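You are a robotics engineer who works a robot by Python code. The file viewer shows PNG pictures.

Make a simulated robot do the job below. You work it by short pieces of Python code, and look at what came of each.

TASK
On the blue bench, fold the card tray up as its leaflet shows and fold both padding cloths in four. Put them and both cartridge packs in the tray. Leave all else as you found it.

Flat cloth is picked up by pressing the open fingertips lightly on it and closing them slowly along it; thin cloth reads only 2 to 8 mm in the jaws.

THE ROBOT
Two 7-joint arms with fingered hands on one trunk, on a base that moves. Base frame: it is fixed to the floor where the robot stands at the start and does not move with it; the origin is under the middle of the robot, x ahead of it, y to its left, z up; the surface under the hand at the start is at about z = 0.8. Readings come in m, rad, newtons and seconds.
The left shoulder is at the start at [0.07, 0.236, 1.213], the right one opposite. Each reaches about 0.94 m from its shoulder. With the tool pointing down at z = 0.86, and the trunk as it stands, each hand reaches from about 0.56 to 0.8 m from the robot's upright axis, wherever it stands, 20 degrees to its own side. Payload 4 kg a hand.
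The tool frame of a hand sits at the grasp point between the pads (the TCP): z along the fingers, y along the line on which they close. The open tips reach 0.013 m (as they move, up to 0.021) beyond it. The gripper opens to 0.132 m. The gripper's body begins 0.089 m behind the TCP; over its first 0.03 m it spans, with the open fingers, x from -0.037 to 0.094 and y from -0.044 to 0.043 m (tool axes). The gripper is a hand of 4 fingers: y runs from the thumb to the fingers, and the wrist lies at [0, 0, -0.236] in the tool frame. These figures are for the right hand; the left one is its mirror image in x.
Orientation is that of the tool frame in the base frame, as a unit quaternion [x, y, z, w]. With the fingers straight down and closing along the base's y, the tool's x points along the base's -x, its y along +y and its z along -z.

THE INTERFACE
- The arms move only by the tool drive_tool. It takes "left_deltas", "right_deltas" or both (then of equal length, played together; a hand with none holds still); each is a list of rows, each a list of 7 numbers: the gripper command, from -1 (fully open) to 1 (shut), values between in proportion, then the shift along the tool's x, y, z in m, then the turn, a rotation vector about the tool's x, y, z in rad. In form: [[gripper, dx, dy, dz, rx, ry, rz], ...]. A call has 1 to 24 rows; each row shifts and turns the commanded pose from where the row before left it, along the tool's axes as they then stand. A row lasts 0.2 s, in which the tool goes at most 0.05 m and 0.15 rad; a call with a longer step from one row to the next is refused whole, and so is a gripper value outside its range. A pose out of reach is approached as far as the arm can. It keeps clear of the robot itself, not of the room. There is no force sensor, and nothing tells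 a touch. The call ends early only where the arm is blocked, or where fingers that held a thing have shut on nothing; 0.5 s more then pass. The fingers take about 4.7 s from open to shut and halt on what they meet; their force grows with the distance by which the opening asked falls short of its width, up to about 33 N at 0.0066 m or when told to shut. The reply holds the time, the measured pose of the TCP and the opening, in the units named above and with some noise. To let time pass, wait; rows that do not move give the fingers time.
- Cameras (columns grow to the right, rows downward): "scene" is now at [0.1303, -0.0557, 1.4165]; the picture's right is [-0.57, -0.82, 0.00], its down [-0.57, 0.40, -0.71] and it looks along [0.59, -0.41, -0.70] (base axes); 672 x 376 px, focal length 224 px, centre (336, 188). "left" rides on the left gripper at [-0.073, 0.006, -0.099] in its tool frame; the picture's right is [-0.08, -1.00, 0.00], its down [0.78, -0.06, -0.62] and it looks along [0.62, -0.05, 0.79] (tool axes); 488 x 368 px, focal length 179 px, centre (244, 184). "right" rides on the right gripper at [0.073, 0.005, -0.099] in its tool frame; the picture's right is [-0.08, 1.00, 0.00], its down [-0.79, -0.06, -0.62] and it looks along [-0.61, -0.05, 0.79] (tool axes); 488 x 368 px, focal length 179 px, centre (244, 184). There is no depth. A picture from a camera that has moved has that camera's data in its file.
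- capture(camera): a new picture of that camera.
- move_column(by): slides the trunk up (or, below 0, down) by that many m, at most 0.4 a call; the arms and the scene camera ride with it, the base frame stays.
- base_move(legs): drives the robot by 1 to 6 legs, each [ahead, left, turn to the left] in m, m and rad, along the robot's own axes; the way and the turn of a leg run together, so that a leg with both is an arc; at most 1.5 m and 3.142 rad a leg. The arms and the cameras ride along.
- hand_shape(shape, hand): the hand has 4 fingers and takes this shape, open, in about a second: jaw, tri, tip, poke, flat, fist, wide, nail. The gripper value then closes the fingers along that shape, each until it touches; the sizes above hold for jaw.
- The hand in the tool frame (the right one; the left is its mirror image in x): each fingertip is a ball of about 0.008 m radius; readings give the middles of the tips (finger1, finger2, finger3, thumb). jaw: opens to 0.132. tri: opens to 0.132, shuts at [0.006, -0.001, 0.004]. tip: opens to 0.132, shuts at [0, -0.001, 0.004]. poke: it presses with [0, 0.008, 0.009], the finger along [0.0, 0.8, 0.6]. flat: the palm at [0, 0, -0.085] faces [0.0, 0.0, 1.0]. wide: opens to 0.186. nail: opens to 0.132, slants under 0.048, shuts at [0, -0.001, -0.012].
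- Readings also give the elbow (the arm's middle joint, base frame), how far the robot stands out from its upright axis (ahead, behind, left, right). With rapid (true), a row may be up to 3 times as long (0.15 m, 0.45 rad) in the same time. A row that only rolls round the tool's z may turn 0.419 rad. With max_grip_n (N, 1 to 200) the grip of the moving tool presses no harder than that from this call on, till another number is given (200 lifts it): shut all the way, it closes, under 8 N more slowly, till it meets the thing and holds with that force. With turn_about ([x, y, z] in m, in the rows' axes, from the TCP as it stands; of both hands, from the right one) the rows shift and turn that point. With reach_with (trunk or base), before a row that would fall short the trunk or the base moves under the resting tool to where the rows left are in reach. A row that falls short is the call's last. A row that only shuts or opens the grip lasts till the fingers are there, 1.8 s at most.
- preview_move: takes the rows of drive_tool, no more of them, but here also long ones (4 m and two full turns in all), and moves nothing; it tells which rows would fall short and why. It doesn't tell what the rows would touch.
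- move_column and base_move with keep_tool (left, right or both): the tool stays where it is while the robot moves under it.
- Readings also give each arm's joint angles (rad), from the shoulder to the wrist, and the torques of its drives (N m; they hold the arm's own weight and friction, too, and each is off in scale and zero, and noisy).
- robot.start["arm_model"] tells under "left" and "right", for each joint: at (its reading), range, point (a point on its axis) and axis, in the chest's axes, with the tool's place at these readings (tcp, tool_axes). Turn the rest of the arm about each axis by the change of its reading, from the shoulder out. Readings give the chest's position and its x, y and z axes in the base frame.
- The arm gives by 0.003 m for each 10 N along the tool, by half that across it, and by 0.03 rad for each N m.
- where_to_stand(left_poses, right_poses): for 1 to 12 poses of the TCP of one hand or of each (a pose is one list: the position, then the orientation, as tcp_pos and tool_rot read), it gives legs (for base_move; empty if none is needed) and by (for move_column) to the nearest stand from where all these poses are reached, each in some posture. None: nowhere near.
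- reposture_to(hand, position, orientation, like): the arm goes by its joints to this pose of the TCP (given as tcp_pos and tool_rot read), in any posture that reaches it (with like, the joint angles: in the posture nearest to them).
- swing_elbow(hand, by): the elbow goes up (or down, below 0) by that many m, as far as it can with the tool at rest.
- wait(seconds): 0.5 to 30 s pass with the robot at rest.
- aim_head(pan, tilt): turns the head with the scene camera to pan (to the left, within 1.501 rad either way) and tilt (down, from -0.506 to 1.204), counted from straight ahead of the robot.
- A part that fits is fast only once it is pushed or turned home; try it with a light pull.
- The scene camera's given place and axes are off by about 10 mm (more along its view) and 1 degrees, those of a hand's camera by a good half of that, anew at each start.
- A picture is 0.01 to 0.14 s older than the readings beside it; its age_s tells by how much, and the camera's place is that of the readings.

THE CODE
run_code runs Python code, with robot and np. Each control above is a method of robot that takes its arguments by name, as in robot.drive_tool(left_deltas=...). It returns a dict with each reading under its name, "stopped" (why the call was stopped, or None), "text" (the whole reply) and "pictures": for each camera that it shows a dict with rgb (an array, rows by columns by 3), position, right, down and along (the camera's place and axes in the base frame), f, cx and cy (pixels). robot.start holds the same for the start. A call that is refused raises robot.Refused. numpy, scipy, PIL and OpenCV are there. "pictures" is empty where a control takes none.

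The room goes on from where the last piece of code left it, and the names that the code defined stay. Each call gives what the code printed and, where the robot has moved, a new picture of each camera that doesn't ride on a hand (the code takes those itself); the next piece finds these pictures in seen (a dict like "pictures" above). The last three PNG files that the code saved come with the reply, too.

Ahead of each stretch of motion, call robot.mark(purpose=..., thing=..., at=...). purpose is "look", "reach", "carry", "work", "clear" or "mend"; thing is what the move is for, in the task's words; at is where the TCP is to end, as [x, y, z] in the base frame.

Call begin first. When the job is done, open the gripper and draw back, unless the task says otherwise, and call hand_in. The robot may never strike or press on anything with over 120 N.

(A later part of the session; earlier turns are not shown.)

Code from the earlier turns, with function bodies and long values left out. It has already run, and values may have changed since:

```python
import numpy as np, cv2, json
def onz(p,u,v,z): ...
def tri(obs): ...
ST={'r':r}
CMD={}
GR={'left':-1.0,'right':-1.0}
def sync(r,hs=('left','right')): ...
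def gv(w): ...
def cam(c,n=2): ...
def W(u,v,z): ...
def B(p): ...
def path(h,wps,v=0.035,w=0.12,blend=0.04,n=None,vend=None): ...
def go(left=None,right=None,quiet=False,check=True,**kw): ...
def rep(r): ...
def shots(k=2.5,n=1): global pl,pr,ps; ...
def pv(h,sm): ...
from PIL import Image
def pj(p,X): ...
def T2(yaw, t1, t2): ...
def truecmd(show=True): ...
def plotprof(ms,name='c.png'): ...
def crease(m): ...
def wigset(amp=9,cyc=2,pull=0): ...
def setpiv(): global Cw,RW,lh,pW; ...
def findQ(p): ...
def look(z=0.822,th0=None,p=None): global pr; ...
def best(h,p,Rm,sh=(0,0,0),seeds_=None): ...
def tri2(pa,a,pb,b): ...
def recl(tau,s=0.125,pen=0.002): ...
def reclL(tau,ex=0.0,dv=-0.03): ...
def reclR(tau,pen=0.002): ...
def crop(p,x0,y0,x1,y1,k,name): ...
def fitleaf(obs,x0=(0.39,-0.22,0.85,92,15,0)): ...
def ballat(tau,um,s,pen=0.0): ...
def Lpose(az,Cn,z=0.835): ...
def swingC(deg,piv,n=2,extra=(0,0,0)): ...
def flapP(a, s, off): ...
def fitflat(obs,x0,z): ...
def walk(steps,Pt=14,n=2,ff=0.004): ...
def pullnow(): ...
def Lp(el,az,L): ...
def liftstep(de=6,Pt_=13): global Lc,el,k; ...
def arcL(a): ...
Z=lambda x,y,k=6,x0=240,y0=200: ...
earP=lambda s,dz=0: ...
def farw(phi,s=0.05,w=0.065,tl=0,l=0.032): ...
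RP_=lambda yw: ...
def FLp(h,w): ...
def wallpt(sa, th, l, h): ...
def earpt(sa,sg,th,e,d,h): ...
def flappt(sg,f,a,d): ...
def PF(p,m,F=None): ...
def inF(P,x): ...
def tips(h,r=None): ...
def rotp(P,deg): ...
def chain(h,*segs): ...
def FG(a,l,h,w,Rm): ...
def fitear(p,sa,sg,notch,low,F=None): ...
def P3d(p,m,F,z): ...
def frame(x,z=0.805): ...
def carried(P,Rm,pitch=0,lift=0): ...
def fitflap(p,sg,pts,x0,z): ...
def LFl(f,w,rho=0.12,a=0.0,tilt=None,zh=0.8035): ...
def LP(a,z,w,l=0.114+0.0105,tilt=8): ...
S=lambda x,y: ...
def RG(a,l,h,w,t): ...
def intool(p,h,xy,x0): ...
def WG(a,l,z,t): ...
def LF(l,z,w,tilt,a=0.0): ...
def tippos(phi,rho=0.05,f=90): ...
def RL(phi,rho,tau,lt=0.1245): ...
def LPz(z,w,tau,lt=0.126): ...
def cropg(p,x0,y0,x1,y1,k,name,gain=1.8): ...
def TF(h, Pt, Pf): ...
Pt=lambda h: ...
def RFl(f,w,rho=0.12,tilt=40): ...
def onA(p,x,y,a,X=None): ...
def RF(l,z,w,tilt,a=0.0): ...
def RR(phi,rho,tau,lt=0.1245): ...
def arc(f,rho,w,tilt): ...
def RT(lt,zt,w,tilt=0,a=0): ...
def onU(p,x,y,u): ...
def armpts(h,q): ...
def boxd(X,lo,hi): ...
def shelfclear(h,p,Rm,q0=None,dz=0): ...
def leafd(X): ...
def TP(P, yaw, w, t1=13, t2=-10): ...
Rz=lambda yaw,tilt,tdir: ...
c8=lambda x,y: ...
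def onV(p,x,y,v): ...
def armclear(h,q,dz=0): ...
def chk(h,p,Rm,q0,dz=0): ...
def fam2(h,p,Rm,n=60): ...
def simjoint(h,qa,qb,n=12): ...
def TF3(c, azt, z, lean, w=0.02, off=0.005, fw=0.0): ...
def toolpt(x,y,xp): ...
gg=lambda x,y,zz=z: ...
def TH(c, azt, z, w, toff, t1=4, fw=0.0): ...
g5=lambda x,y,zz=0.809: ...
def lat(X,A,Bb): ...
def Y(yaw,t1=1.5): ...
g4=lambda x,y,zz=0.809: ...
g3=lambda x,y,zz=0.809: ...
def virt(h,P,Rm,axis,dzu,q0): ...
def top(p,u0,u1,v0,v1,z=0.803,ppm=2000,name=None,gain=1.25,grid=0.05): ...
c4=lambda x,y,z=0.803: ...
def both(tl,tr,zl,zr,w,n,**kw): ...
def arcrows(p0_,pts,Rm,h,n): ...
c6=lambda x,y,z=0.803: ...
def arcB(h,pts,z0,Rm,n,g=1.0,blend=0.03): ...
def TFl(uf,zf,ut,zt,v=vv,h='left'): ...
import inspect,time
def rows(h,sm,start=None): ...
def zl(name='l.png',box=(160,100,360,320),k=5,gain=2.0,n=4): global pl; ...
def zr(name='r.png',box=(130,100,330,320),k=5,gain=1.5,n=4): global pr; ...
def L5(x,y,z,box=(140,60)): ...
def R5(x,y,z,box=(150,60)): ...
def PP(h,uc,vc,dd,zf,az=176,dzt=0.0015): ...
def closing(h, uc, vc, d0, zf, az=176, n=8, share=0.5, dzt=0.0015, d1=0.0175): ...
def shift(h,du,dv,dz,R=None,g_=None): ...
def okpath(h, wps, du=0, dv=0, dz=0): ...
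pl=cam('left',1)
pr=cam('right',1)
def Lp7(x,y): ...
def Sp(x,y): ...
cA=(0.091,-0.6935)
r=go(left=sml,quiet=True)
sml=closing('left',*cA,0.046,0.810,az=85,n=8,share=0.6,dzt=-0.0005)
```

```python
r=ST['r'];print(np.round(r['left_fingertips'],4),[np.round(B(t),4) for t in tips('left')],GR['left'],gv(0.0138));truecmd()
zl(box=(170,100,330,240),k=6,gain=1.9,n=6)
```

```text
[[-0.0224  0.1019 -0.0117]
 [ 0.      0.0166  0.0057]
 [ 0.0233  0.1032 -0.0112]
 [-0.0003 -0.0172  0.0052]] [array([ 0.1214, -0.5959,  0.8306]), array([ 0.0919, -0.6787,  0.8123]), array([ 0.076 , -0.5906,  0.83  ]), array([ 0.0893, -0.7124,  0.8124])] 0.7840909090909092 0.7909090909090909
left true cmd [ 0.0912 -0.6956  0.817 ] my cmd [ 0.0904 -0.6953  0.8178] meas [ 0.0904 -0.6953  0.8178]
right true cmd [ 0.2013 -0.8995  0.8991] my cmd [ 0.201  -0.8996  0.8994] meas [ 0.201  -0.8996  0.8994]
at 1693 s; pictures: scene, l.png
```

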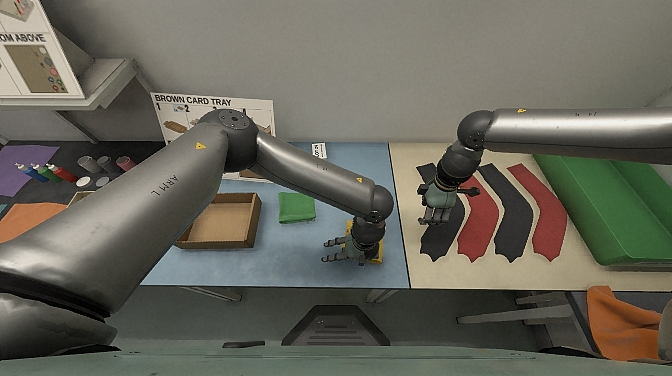

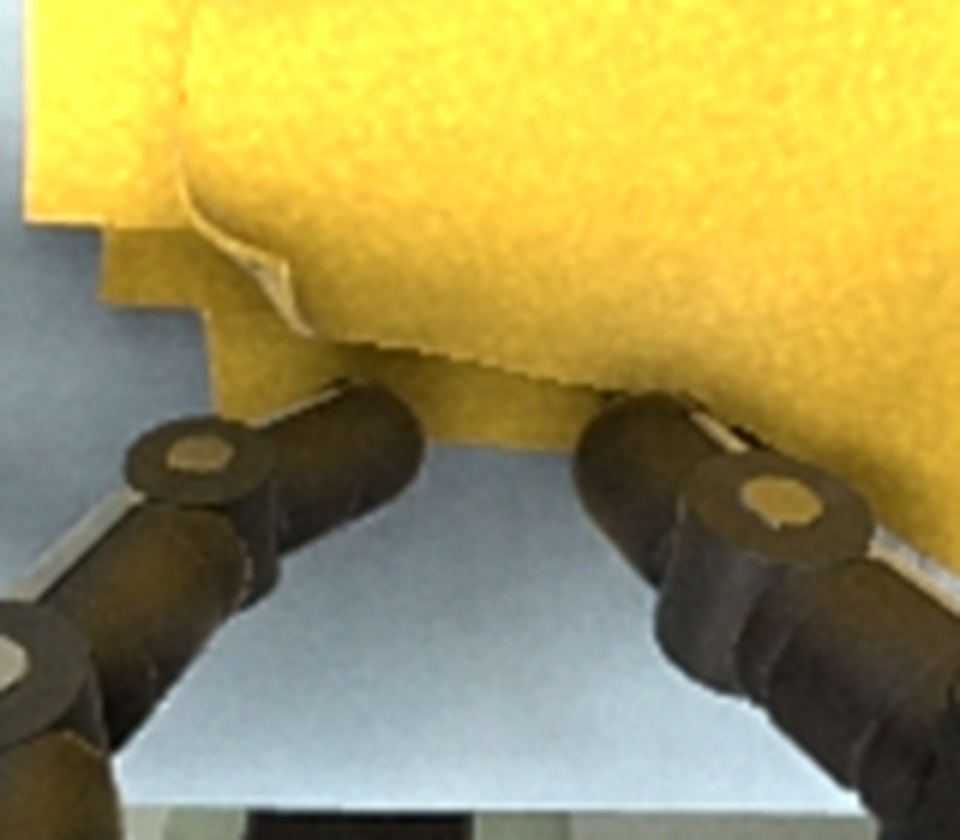

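```python
for nm,(x,y) in dict(Aside=(215,400),e1=(430,440),e2=(570,452),top1=(430,352),top2=(600,388),B=(312,335)).items(): print(nm,np.round(B(onz(pl,170+x/6,100+y/6,0.806 if nm[0] in 'Ae' else 0.812)),4))
print(np.round(B(onz(pl,170+378/6,100+440/6,0.8123)),4),np.round(B(onz(pl,170+632/6,100+455/6,0.8124)),4))
sync(ST['r'],['left']) if False else None
CMD['left']=(W(0.0912,-0.6956,0.817),CMD['left'][1])
cA=(0.0935,-0.686)
sml=[shift('left',0,0,0.005)]
r=go(left=sml,quiet=True)
sml=path('left',[PP('left',*cA,0.046,0.819,81,-0.005)],n=4)
r=go(left=sml,quiet=True);rl0=r
for z in (0.813,0.8105,0.809,0.8075,0.806):
    r=go(left=[PP('left',*cA,0.046,z,81,-0.005)],quiet=True);F=rep(r);print([np.round(B(t),4) for t in tips('left')[1::2]])
    if F['left'][2]>2.5: break
zl(box=(150,100,350,240),k=5,gain=1.7,n=4)
```

```text
Aside [ 0.0964 -0.661   0.806 ]
e1 [ 0.0902 -0.6872  0.806 ]
e2 [ 0.0882 -0.7048  0.806 ]
top1 [ 0.1063 -0.6881  0.812 ]
top2 [ 0.1013 -0.7073  0.812 ]
B [ 0.1086 -0.675   0.812 ]
[ 0.0946 -0.6814  0.8123] [ 0.0922 -0.7115  0.8124]
l at [ 0.0932 -0.685   0.8194] err [-0.5 -0.1 -0.5] F [-0.2 -0.  -1.1] tip 1.9 | r at [ 0.201  -0.8998  0.8994] err [ 0.  -0.2  0. ] F [-0.1  0.1 -1.7] tip 0.0 |  None
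[array([ 0.0966, -0.6634,  0.8122]), array([ 0.0893, -0.7091,  0.8173])]
l at [ 0.0934 -0.6849  0.818 ] err [-0.3 -0.1  0.6] F [-0.2  1.   3.8] tip 1.9 | r at [ 0.2009 -0.8997  0.8996] err [-0.1 -0.1  0.2] F [-0.2 -0.5  0.1] tip 0.0 |  None
[array([ 0.0968, -0.6633,  0.8108]), array([ 0.0895, -0.7091,  0.8159])]
at 1696 s; pictures: scene, l.png
```

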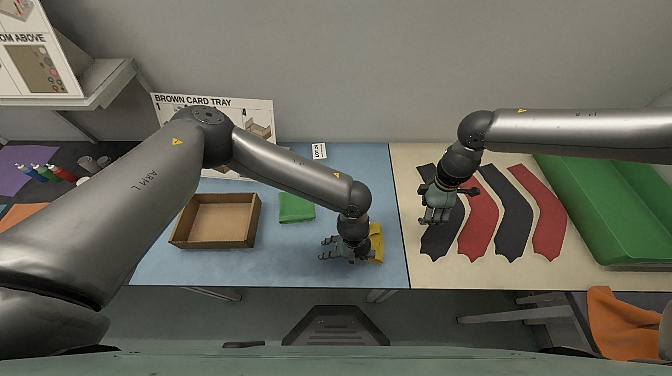

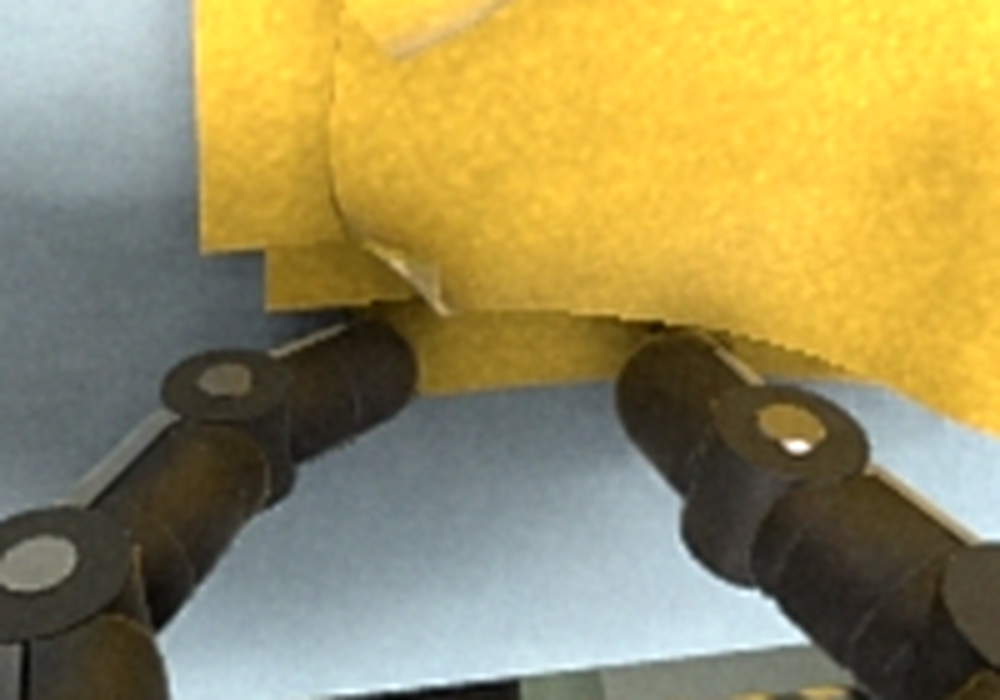

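```python
cA=(0.0932,-0.6925)
sml=[PP('left',0.0935,-0.688,0.046,0.8145,81,-0.0045)]+[PP('left',*cA,0.046,z,81,-0.004) for z in (0.8145,0.811,0.8085,0.8085)]
r=go(left=sml,quiet=True);F=rep(r);print([np.round(B(t),4) for t in tips('left')])
sml=closing('left',*cA,0.046,0.8082,az=81,n=8,share=0.5,dzt=-0.004)
try:
    r=go(left=sml[:5],quiet=True,max_grip_n=12);rep(r)
except RuntimeError as e: print(e)
r=ST['r'];print(r['left_gripper_width'],np.round(r['left_fingertips'],4),[np.round(B(t),4) for t in tips('left')])
time.sleep(0.3)
zl(box=(170,100,330,240),k=6,gain=1.9,n=4);rest_=sml[5:]
```

```text
l at [ 0.093  -0.6913  0.8168] err [-0.4  0.2  1.9] F [0.4 1.4 5.7] tip 1.9 | r at [ 0.2008 -0.8993  0.8997] err [-0.1  0.3  0.3] F [-0.3 -0.6  0.6] tip 0.0 |  None
[array([ 0.1311, -0.5936,  0.8222]), array([ 0.096 , -0.6708,  0.8108]), array([ 0.0861, -0.5852,  0.8215]), array([ 0.0892, -0.7154,  0.8141])]
l at [ 0.0926 -0.6916  0.8142] err [-0.8 -0.2 -0.4] F [-0.1 -0.5 -0.4] tip 16.9 | r at [ 0.2011 -0.8997  0.8995] err [ 0.1 -0.1  0.1] F [ 0.  -0.5 -0.5] tip 0.0 |  None
0.0094 [[-0.023   0.0873 -0.0009]
 [ 0.0002  0.0055  0.0027]
 [ 0.0229  0.0884 -0.0015]
 [ 0.     -0.0117  0.0021]] [array([ 0.1289, -0.6091,  0.8094]), array([ 0.0932, -0.6864,  0.8111]), array([ 0.0837, -0.6009,  0.8098]), array([ 0.0907, -0.7033,  0.8129])]
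at 1699 s; pictures: scene, l.png
```

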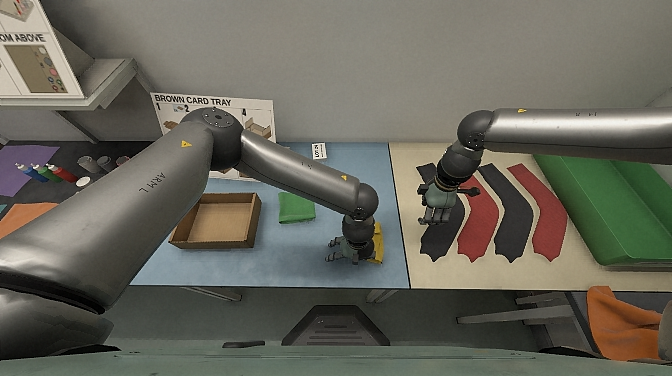

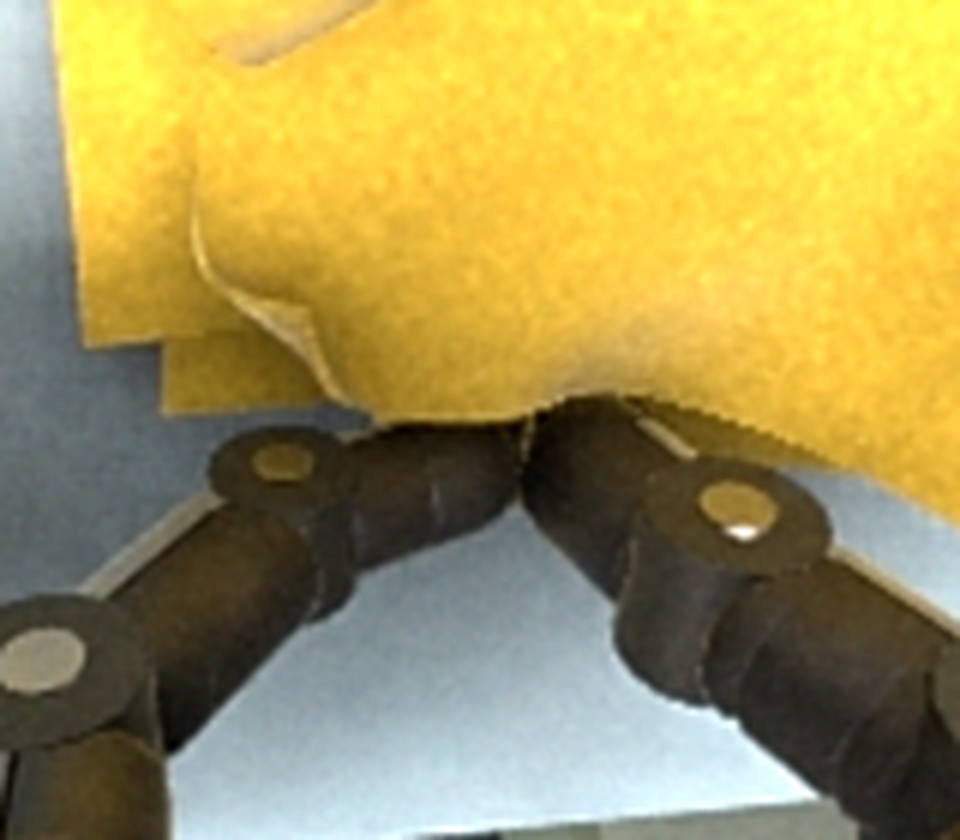

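```python
r=go(left=[shift('left',0,0,0.0003,g_=1.0)]*2,quiet=True,max_grip_n=12);print(r['left_gripper_width'],np.round(r['left_fingertips'],4))
RL_=CMD['left'][1]
try:
    r=go(left=[shift('left',-0.004*i,0.001*i,z) for i,z in enumerate((0.004,0.012,0.024,0.036))],quiet=True)
except RuntimeError as e: print(e)
r=ST['r'];print(r['left_gripper_width'],np.round(r['left_fingertips'],4))
time.sleep(0.5)
zl(box=(160,60,350,240),k=6,gain=1.7,n=4)
```

```text
0.0073 [[-0.023   0.0812  0.0019]
 [ 0.0007  0.0055  0.0035]
 [ 0.0234  0.0816  0.0016]
 [-0.0001 -0.0114  0.0036]]
0.0073 [[-0.0234  0.0788  0.0032]
 [ 0.0007  0.0055  0.0035]
 [ 0.0232  0.078   0.0041]
 [-0.0001 -0.0114  0.0036]]
at 1702 s; pictures: scene, l.png
```

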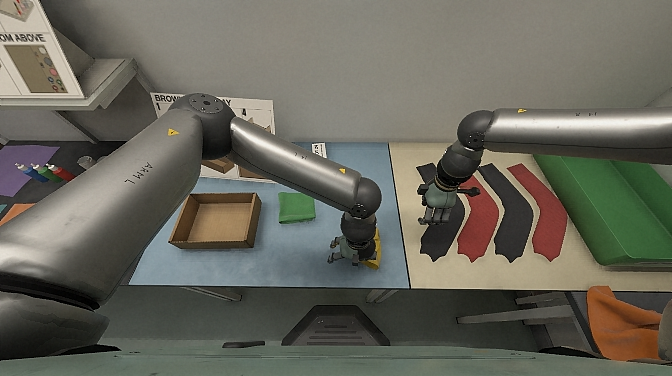

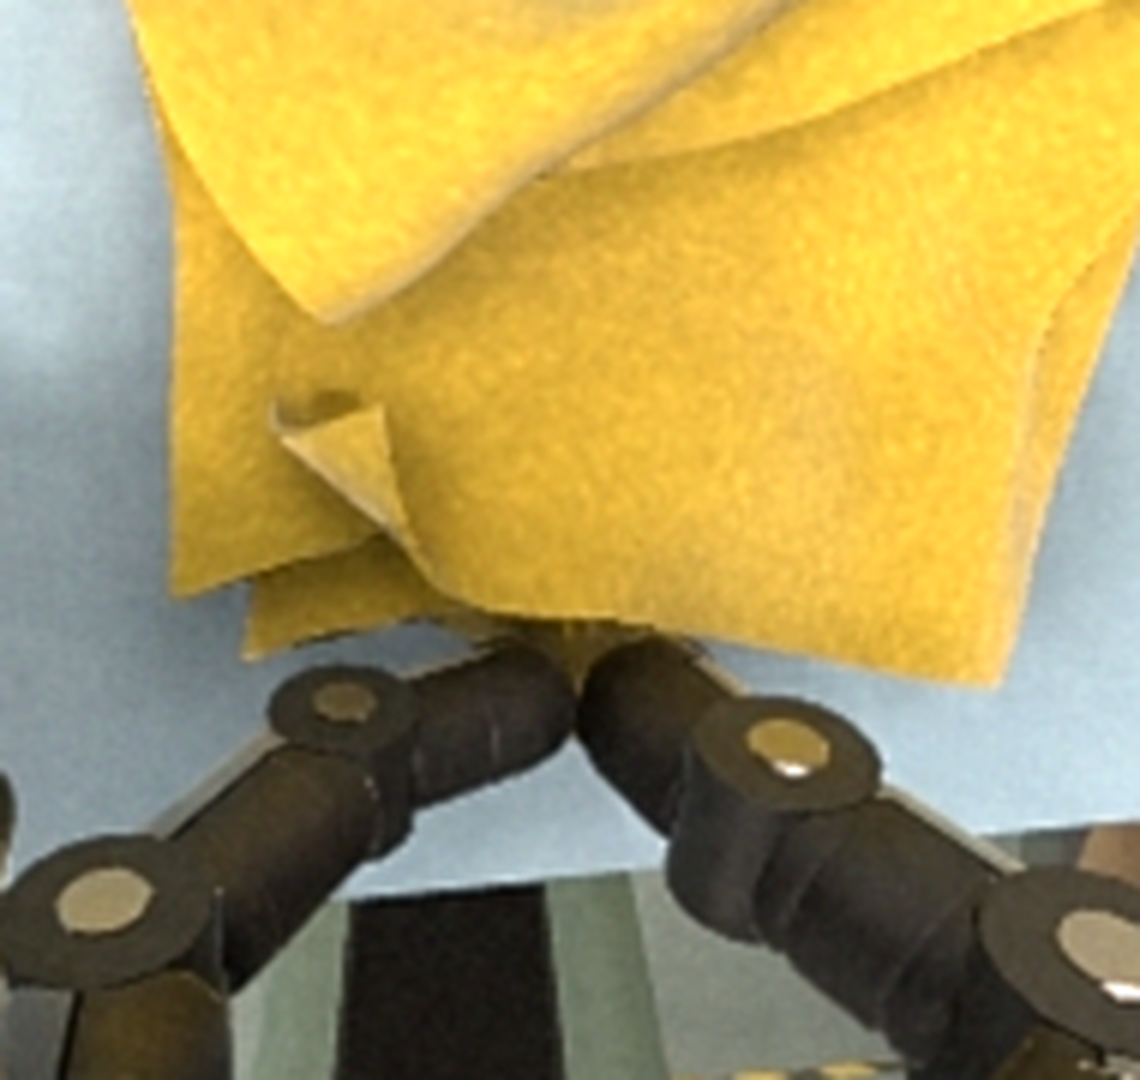

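```python
robot.mark(purpose='mend',thing='yellow padding cloth',at=list(W(0.25,-0.70,1.14)))
R90=T2(90,0,0)
sml=path('left',[(W(0.10,-0.69,0.93),RL_,1),(W(0.17,-0.695,1.04),R90,1),(W(0.25,-0.70,1.14),R90,1)],v=0.022,blend=0.05)
print(pv('left',sml))
r=go(left=sml,quiet=True);print(r['left_gripper_width'],B(r['left_elbow']))
time.sleep(2)
shots(n=3)
ps=cam('scene',6);crop(ps,290,110,440,290,6,'s.png')
```

```text
every row is in reach
0.0073 [ 0.1109 -0.4424  1.5128]
at 1710 s; pictures: scene, r.png, l.png, s.png
```

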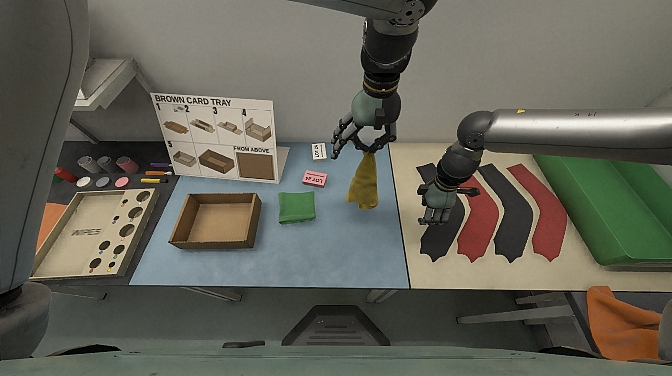

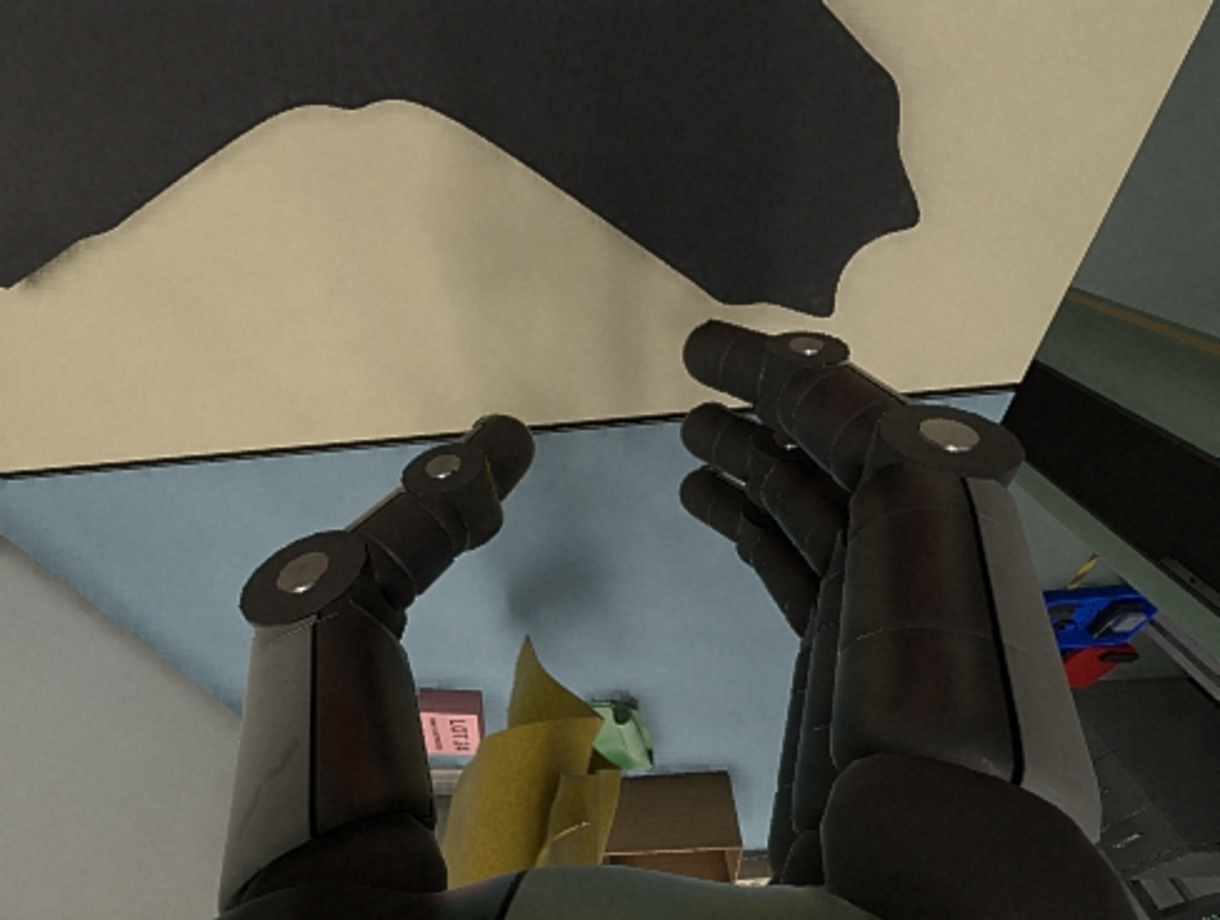

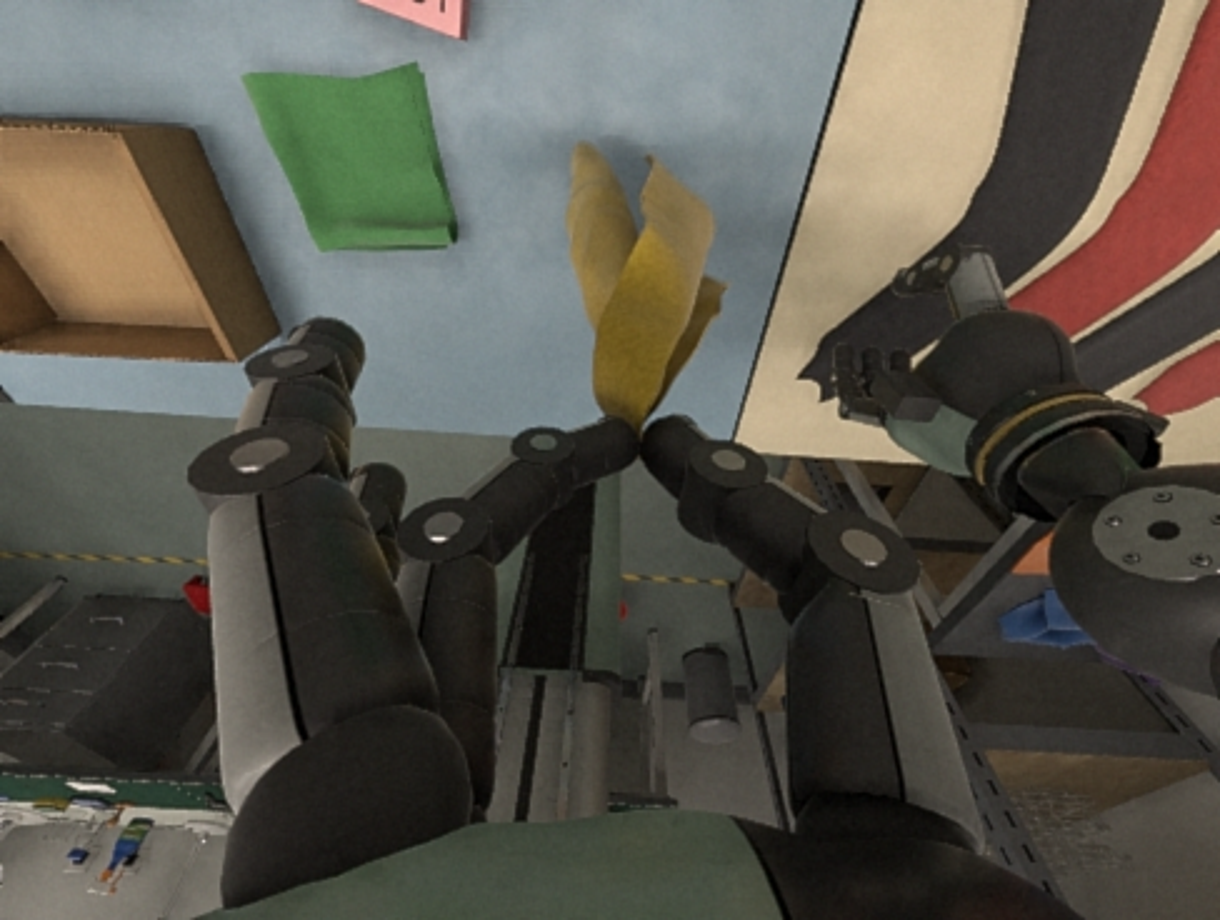

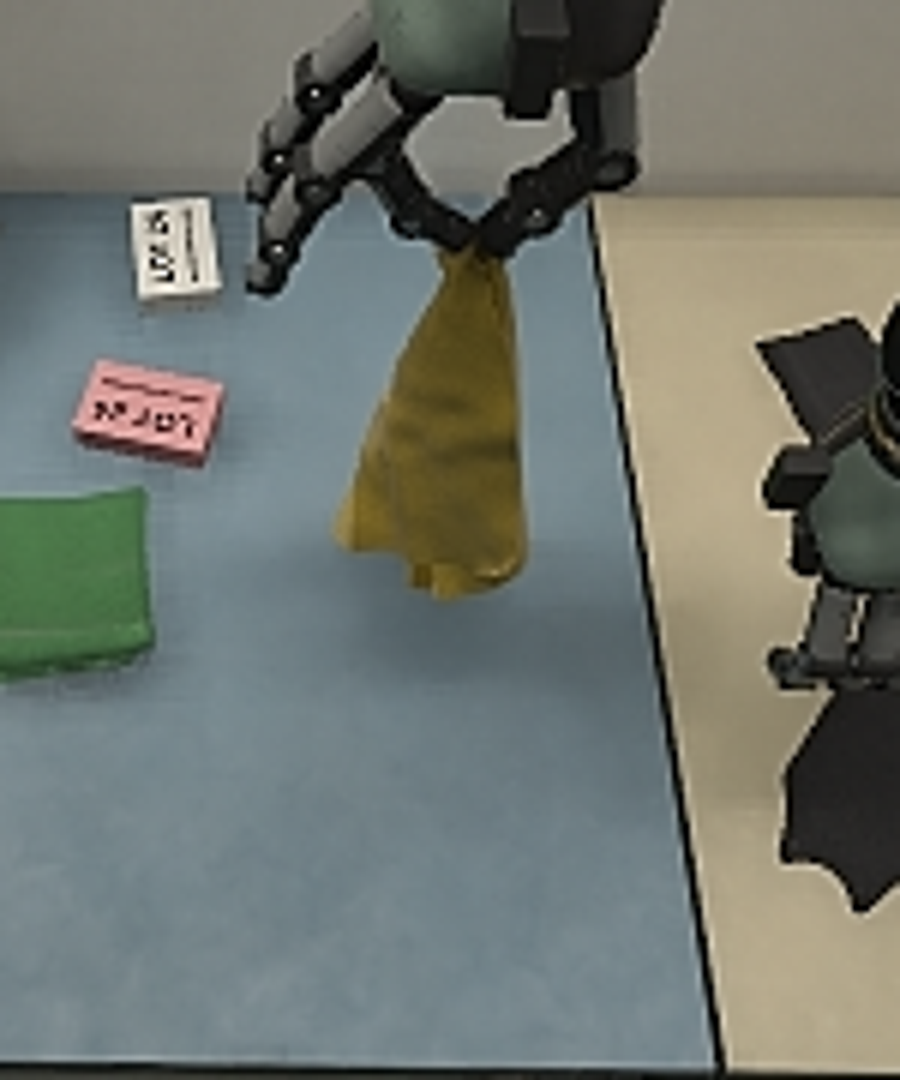

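```python
zl(box=(215,45,305,180),k=8,gain=1.8,n=10);zr(box=(165,245,265,360),k=9,gain=2.0,n=10)
ps=cam('scene',16);im=np.clip(np.asarray(ps['rgb'],float)[145:215,338:388]*2.0,0,255).astype(np.uint8);Image.fromarray(im).resize((750,1050),Image.LANCZOS).save('s.png')
```

```text
at 1712 s; pictures: l.png, r.png, s.png
```

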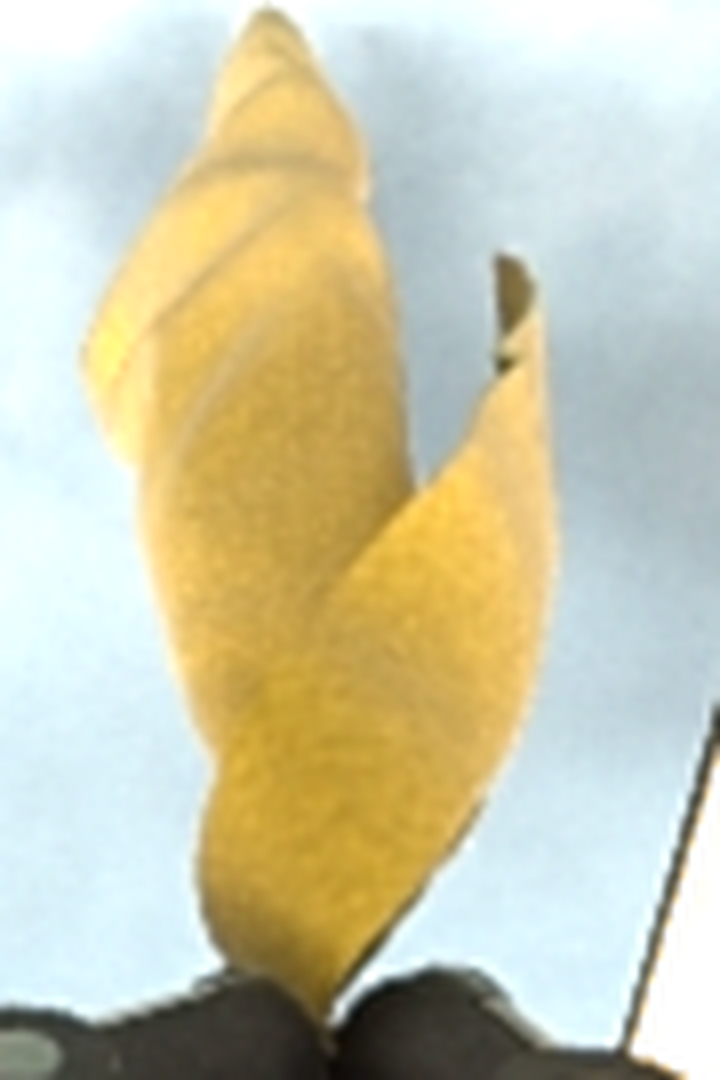

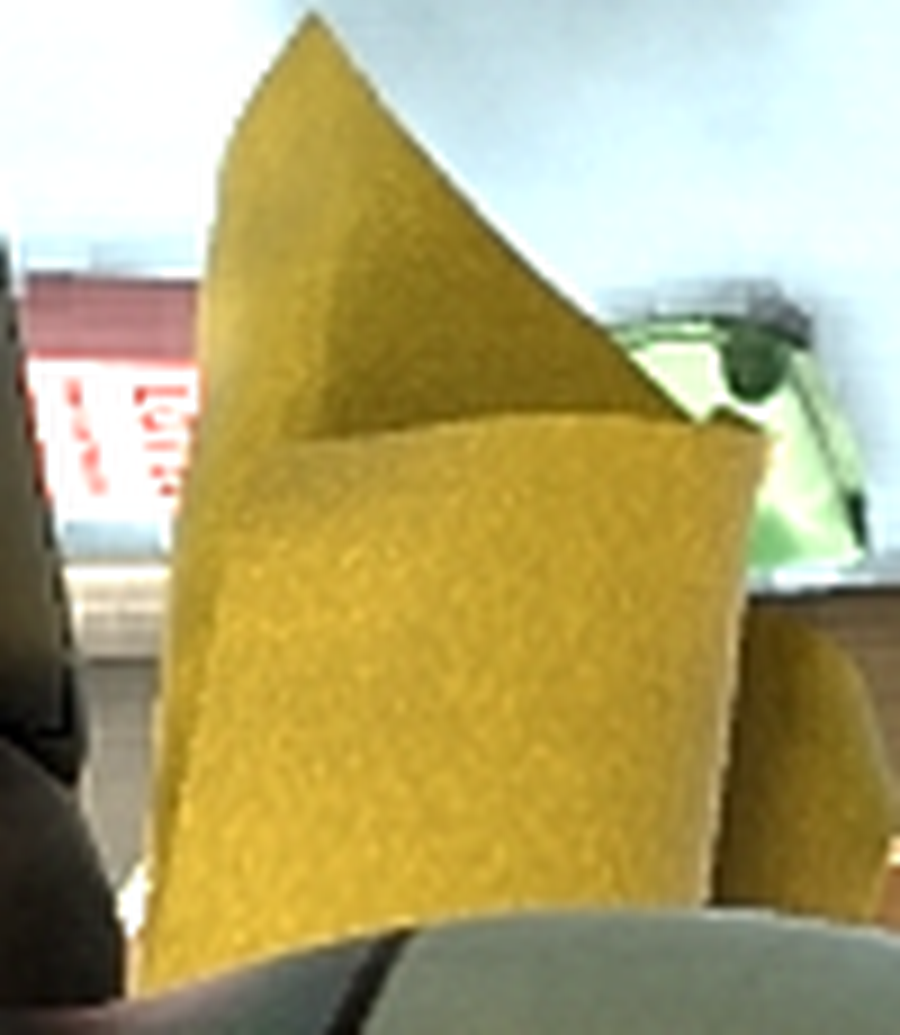

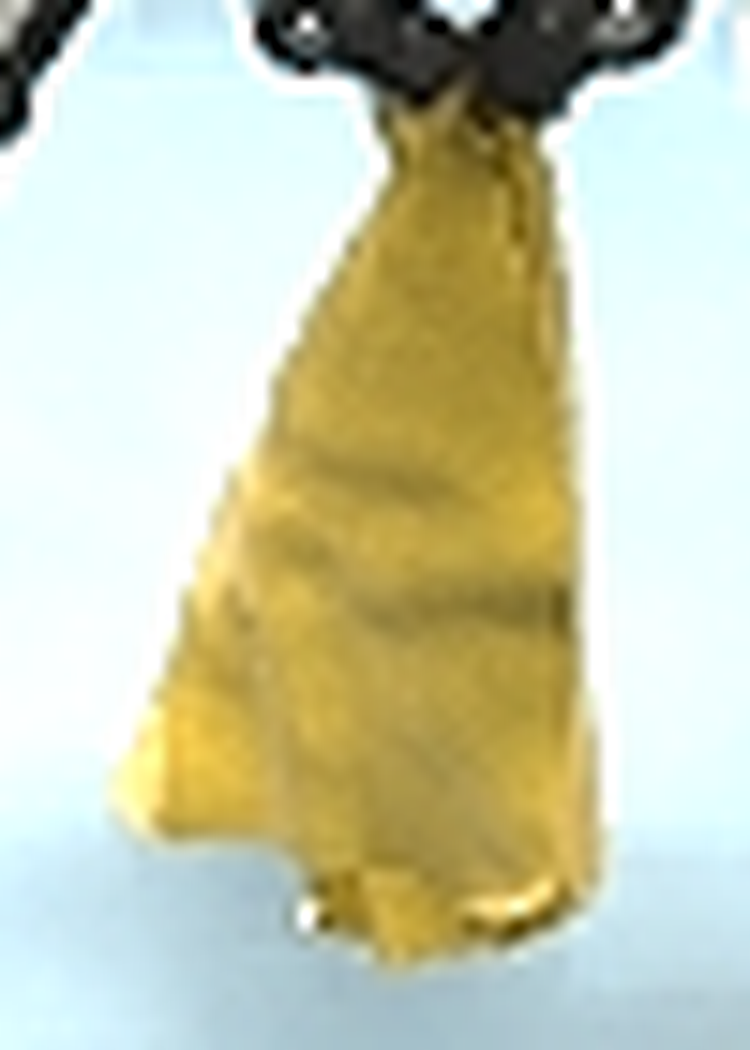

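```python
time.sleep(3.5)
a1=cam('left',1);time.sleep(0.3);a2=cam('left',1)
print(np.abs(np.asarray(a1['rgb'],float)-np.asarray(a2['rgb'],float))[45:180,215:305].mean())
zl(box=(205,35,315,180),k=7,gain=1.6,n=4);zr(box=(165,245,275,360),k=9,gain=1.8,n=4)
ps=cam('scene',6);im=np.clip(np.asarray(ps['rgb'],float)[145:215,338:388]*1.8,0,255).astype(np.uint8);Image.fromarray(im).resize((750,1050),Image.LANCZOS).save('s.png')
```

```text
12.77753086419753
at 1712 s; pictures: l.png, r.png, s.png
```

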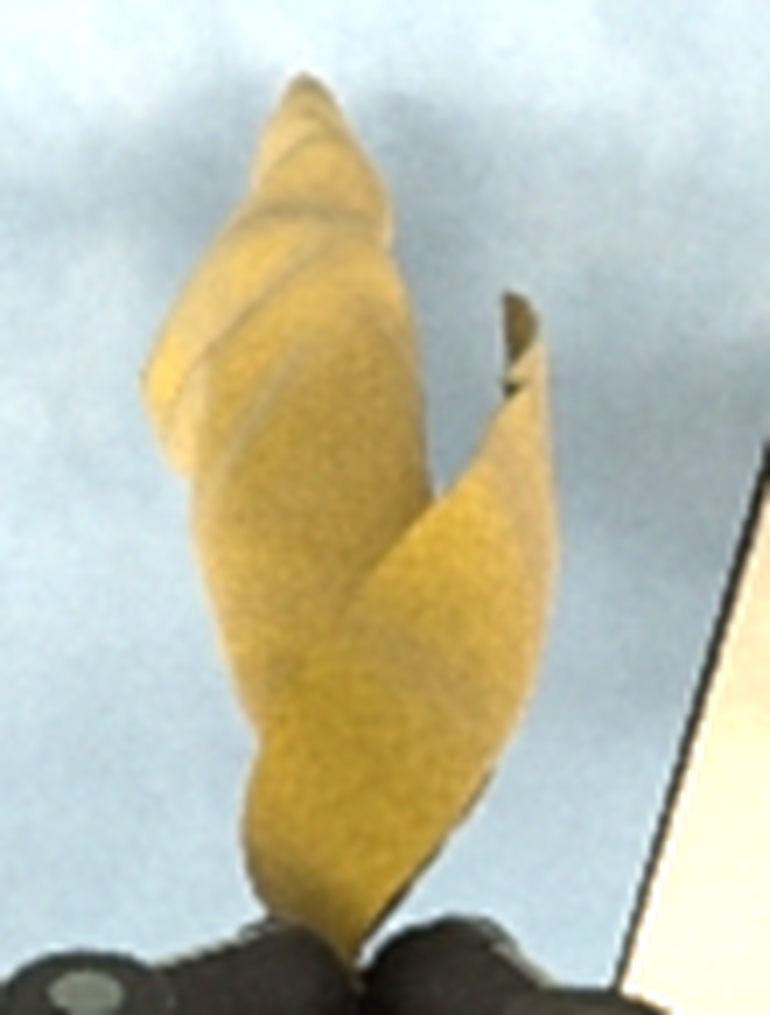

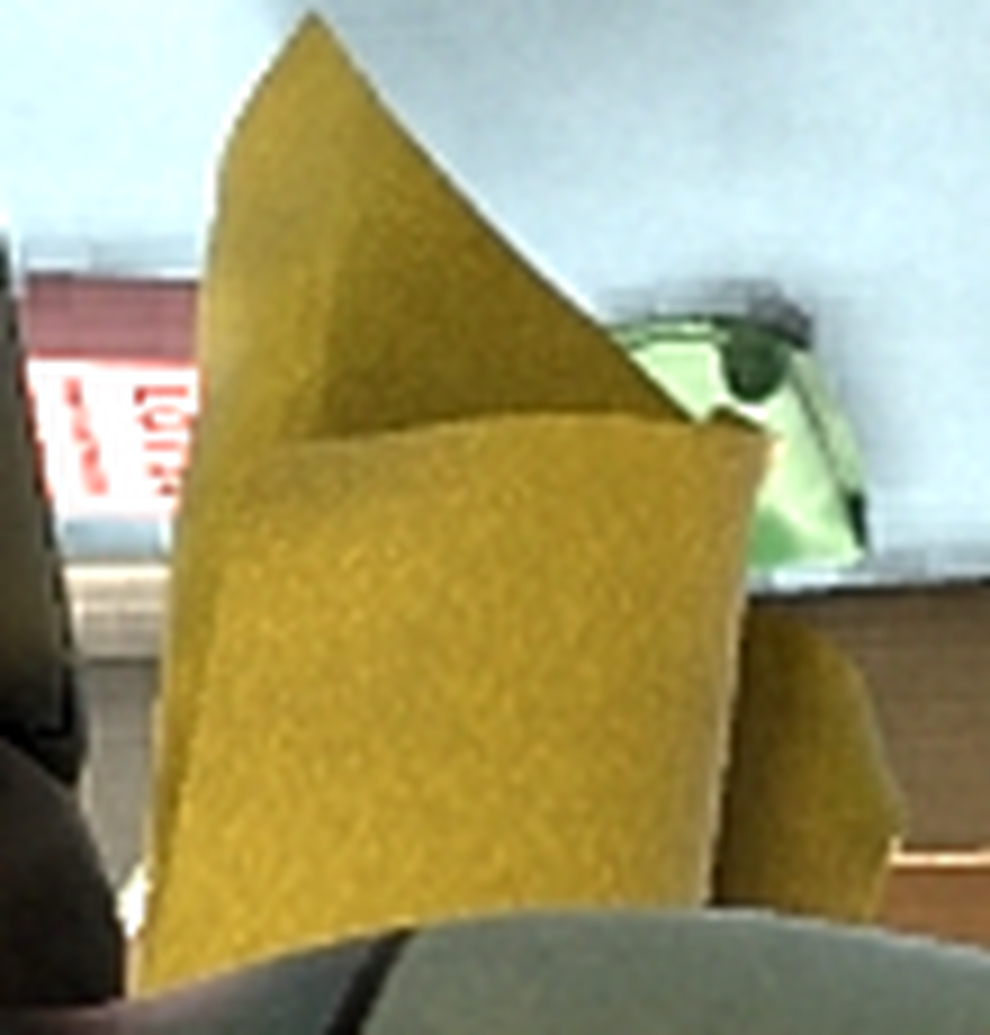

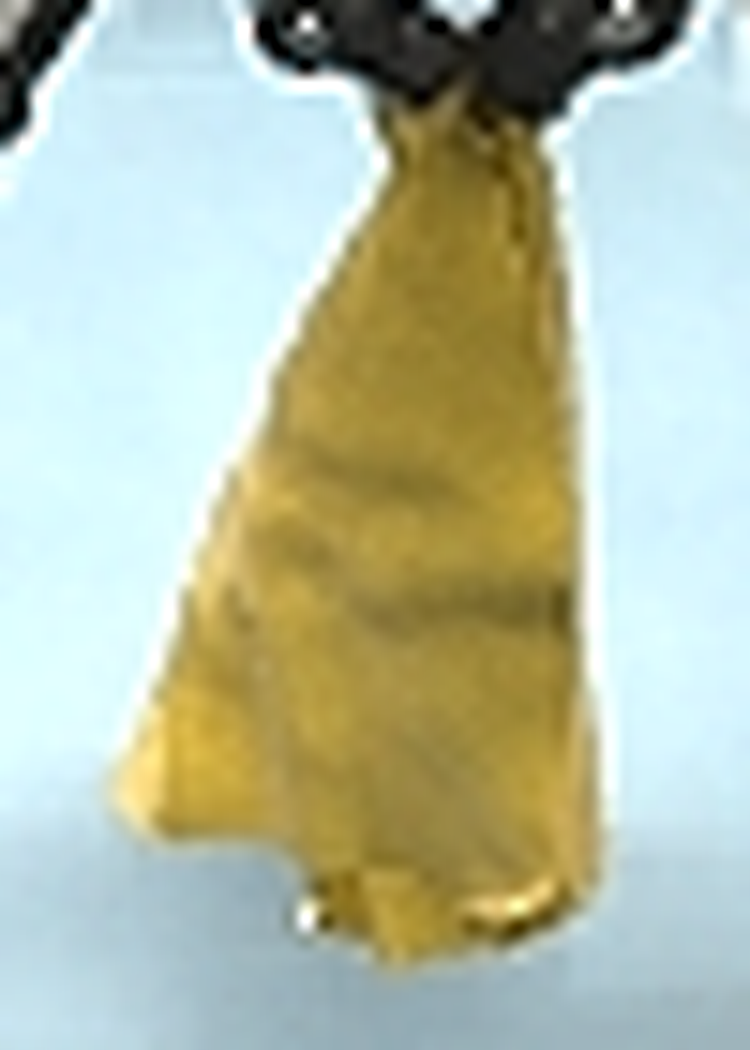

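```python
X,e=tri([(pr,165+312/9,245+12/9),(pl,205+510/7,35+292/7)]);print(B(X),e)
X,e=tri([(pr,165+312/9,245+12/9),(pl,205+300/7,35+75/7)]);print(B(X),e)
for u0 in (0.39,0.37,0.35,0.33):
    sml=path('left',[(W(u0,-0.71,1.125),R90,1),(W(u0-0.06,-0.71,1.095),R90,1),(W(0.235,-0.705,1.01),R90,1),(W(0.15,-0.70,0.92),R90,1),(W(0.095,-0.70,0.86),R90,1)],v=0.02,blend=0.04)
    t=pv('left',sml);print(u0,t[:150])
    if t.startswith('every'):break
```

```text
[ 0.2809 -0.7507  0.8515] [array([1.6, 0.3]), array([ 0.7, -1.3])]
[ 0.3154 -0.6884  0.8086] [array([-3.4, -0.5]), array([-1.5,  3.8])]
0.39 left hand would fall short: row 6 (row 6: the arm would meet the robot's body; short by 0.006 m and 0.0 rad; another posture of the arm reaches the la
0.37 every row is in reach
at 1712 s; pictures: scene
```

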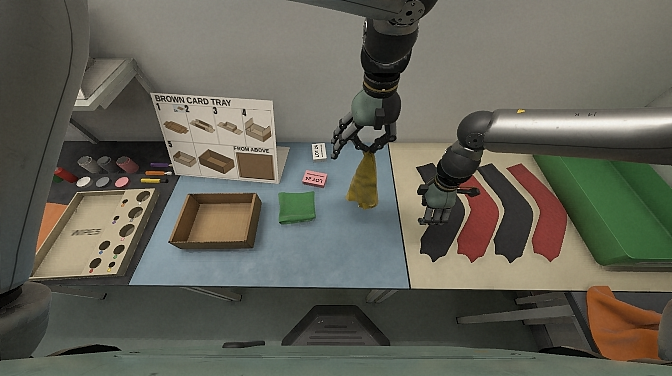

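```python
robot.mark(purpose='mend',thing='yellow padding cloth',at=list(W(0.095,-0.69,0.86)))
sml=path('left',[(W(0.36,-0.695,1.11),R90,1),(W(0.305,-0.695,1.075),R90,1),(W(0.225,-0.695,1.0),R90,1),(W(0.145,-0.69,0.915),R90,1),(W(0.095,-0.69,0.86),R90,1)],v=0.02,blend=0.04)
r=go(left=sml,quiet=True);print(r['left_gripper_width'],B(r['left_elbow']))
time.sleep(1.0)
shots(n=4)
ps=cam('scene',10);crop(ps,315,165,425,275,9,'s.png')
```

```text
0.0073 [ 0.1496 -0.4573  1.3241]
at 1719 s; pictures: scene, r.png, l.png, s.png
```

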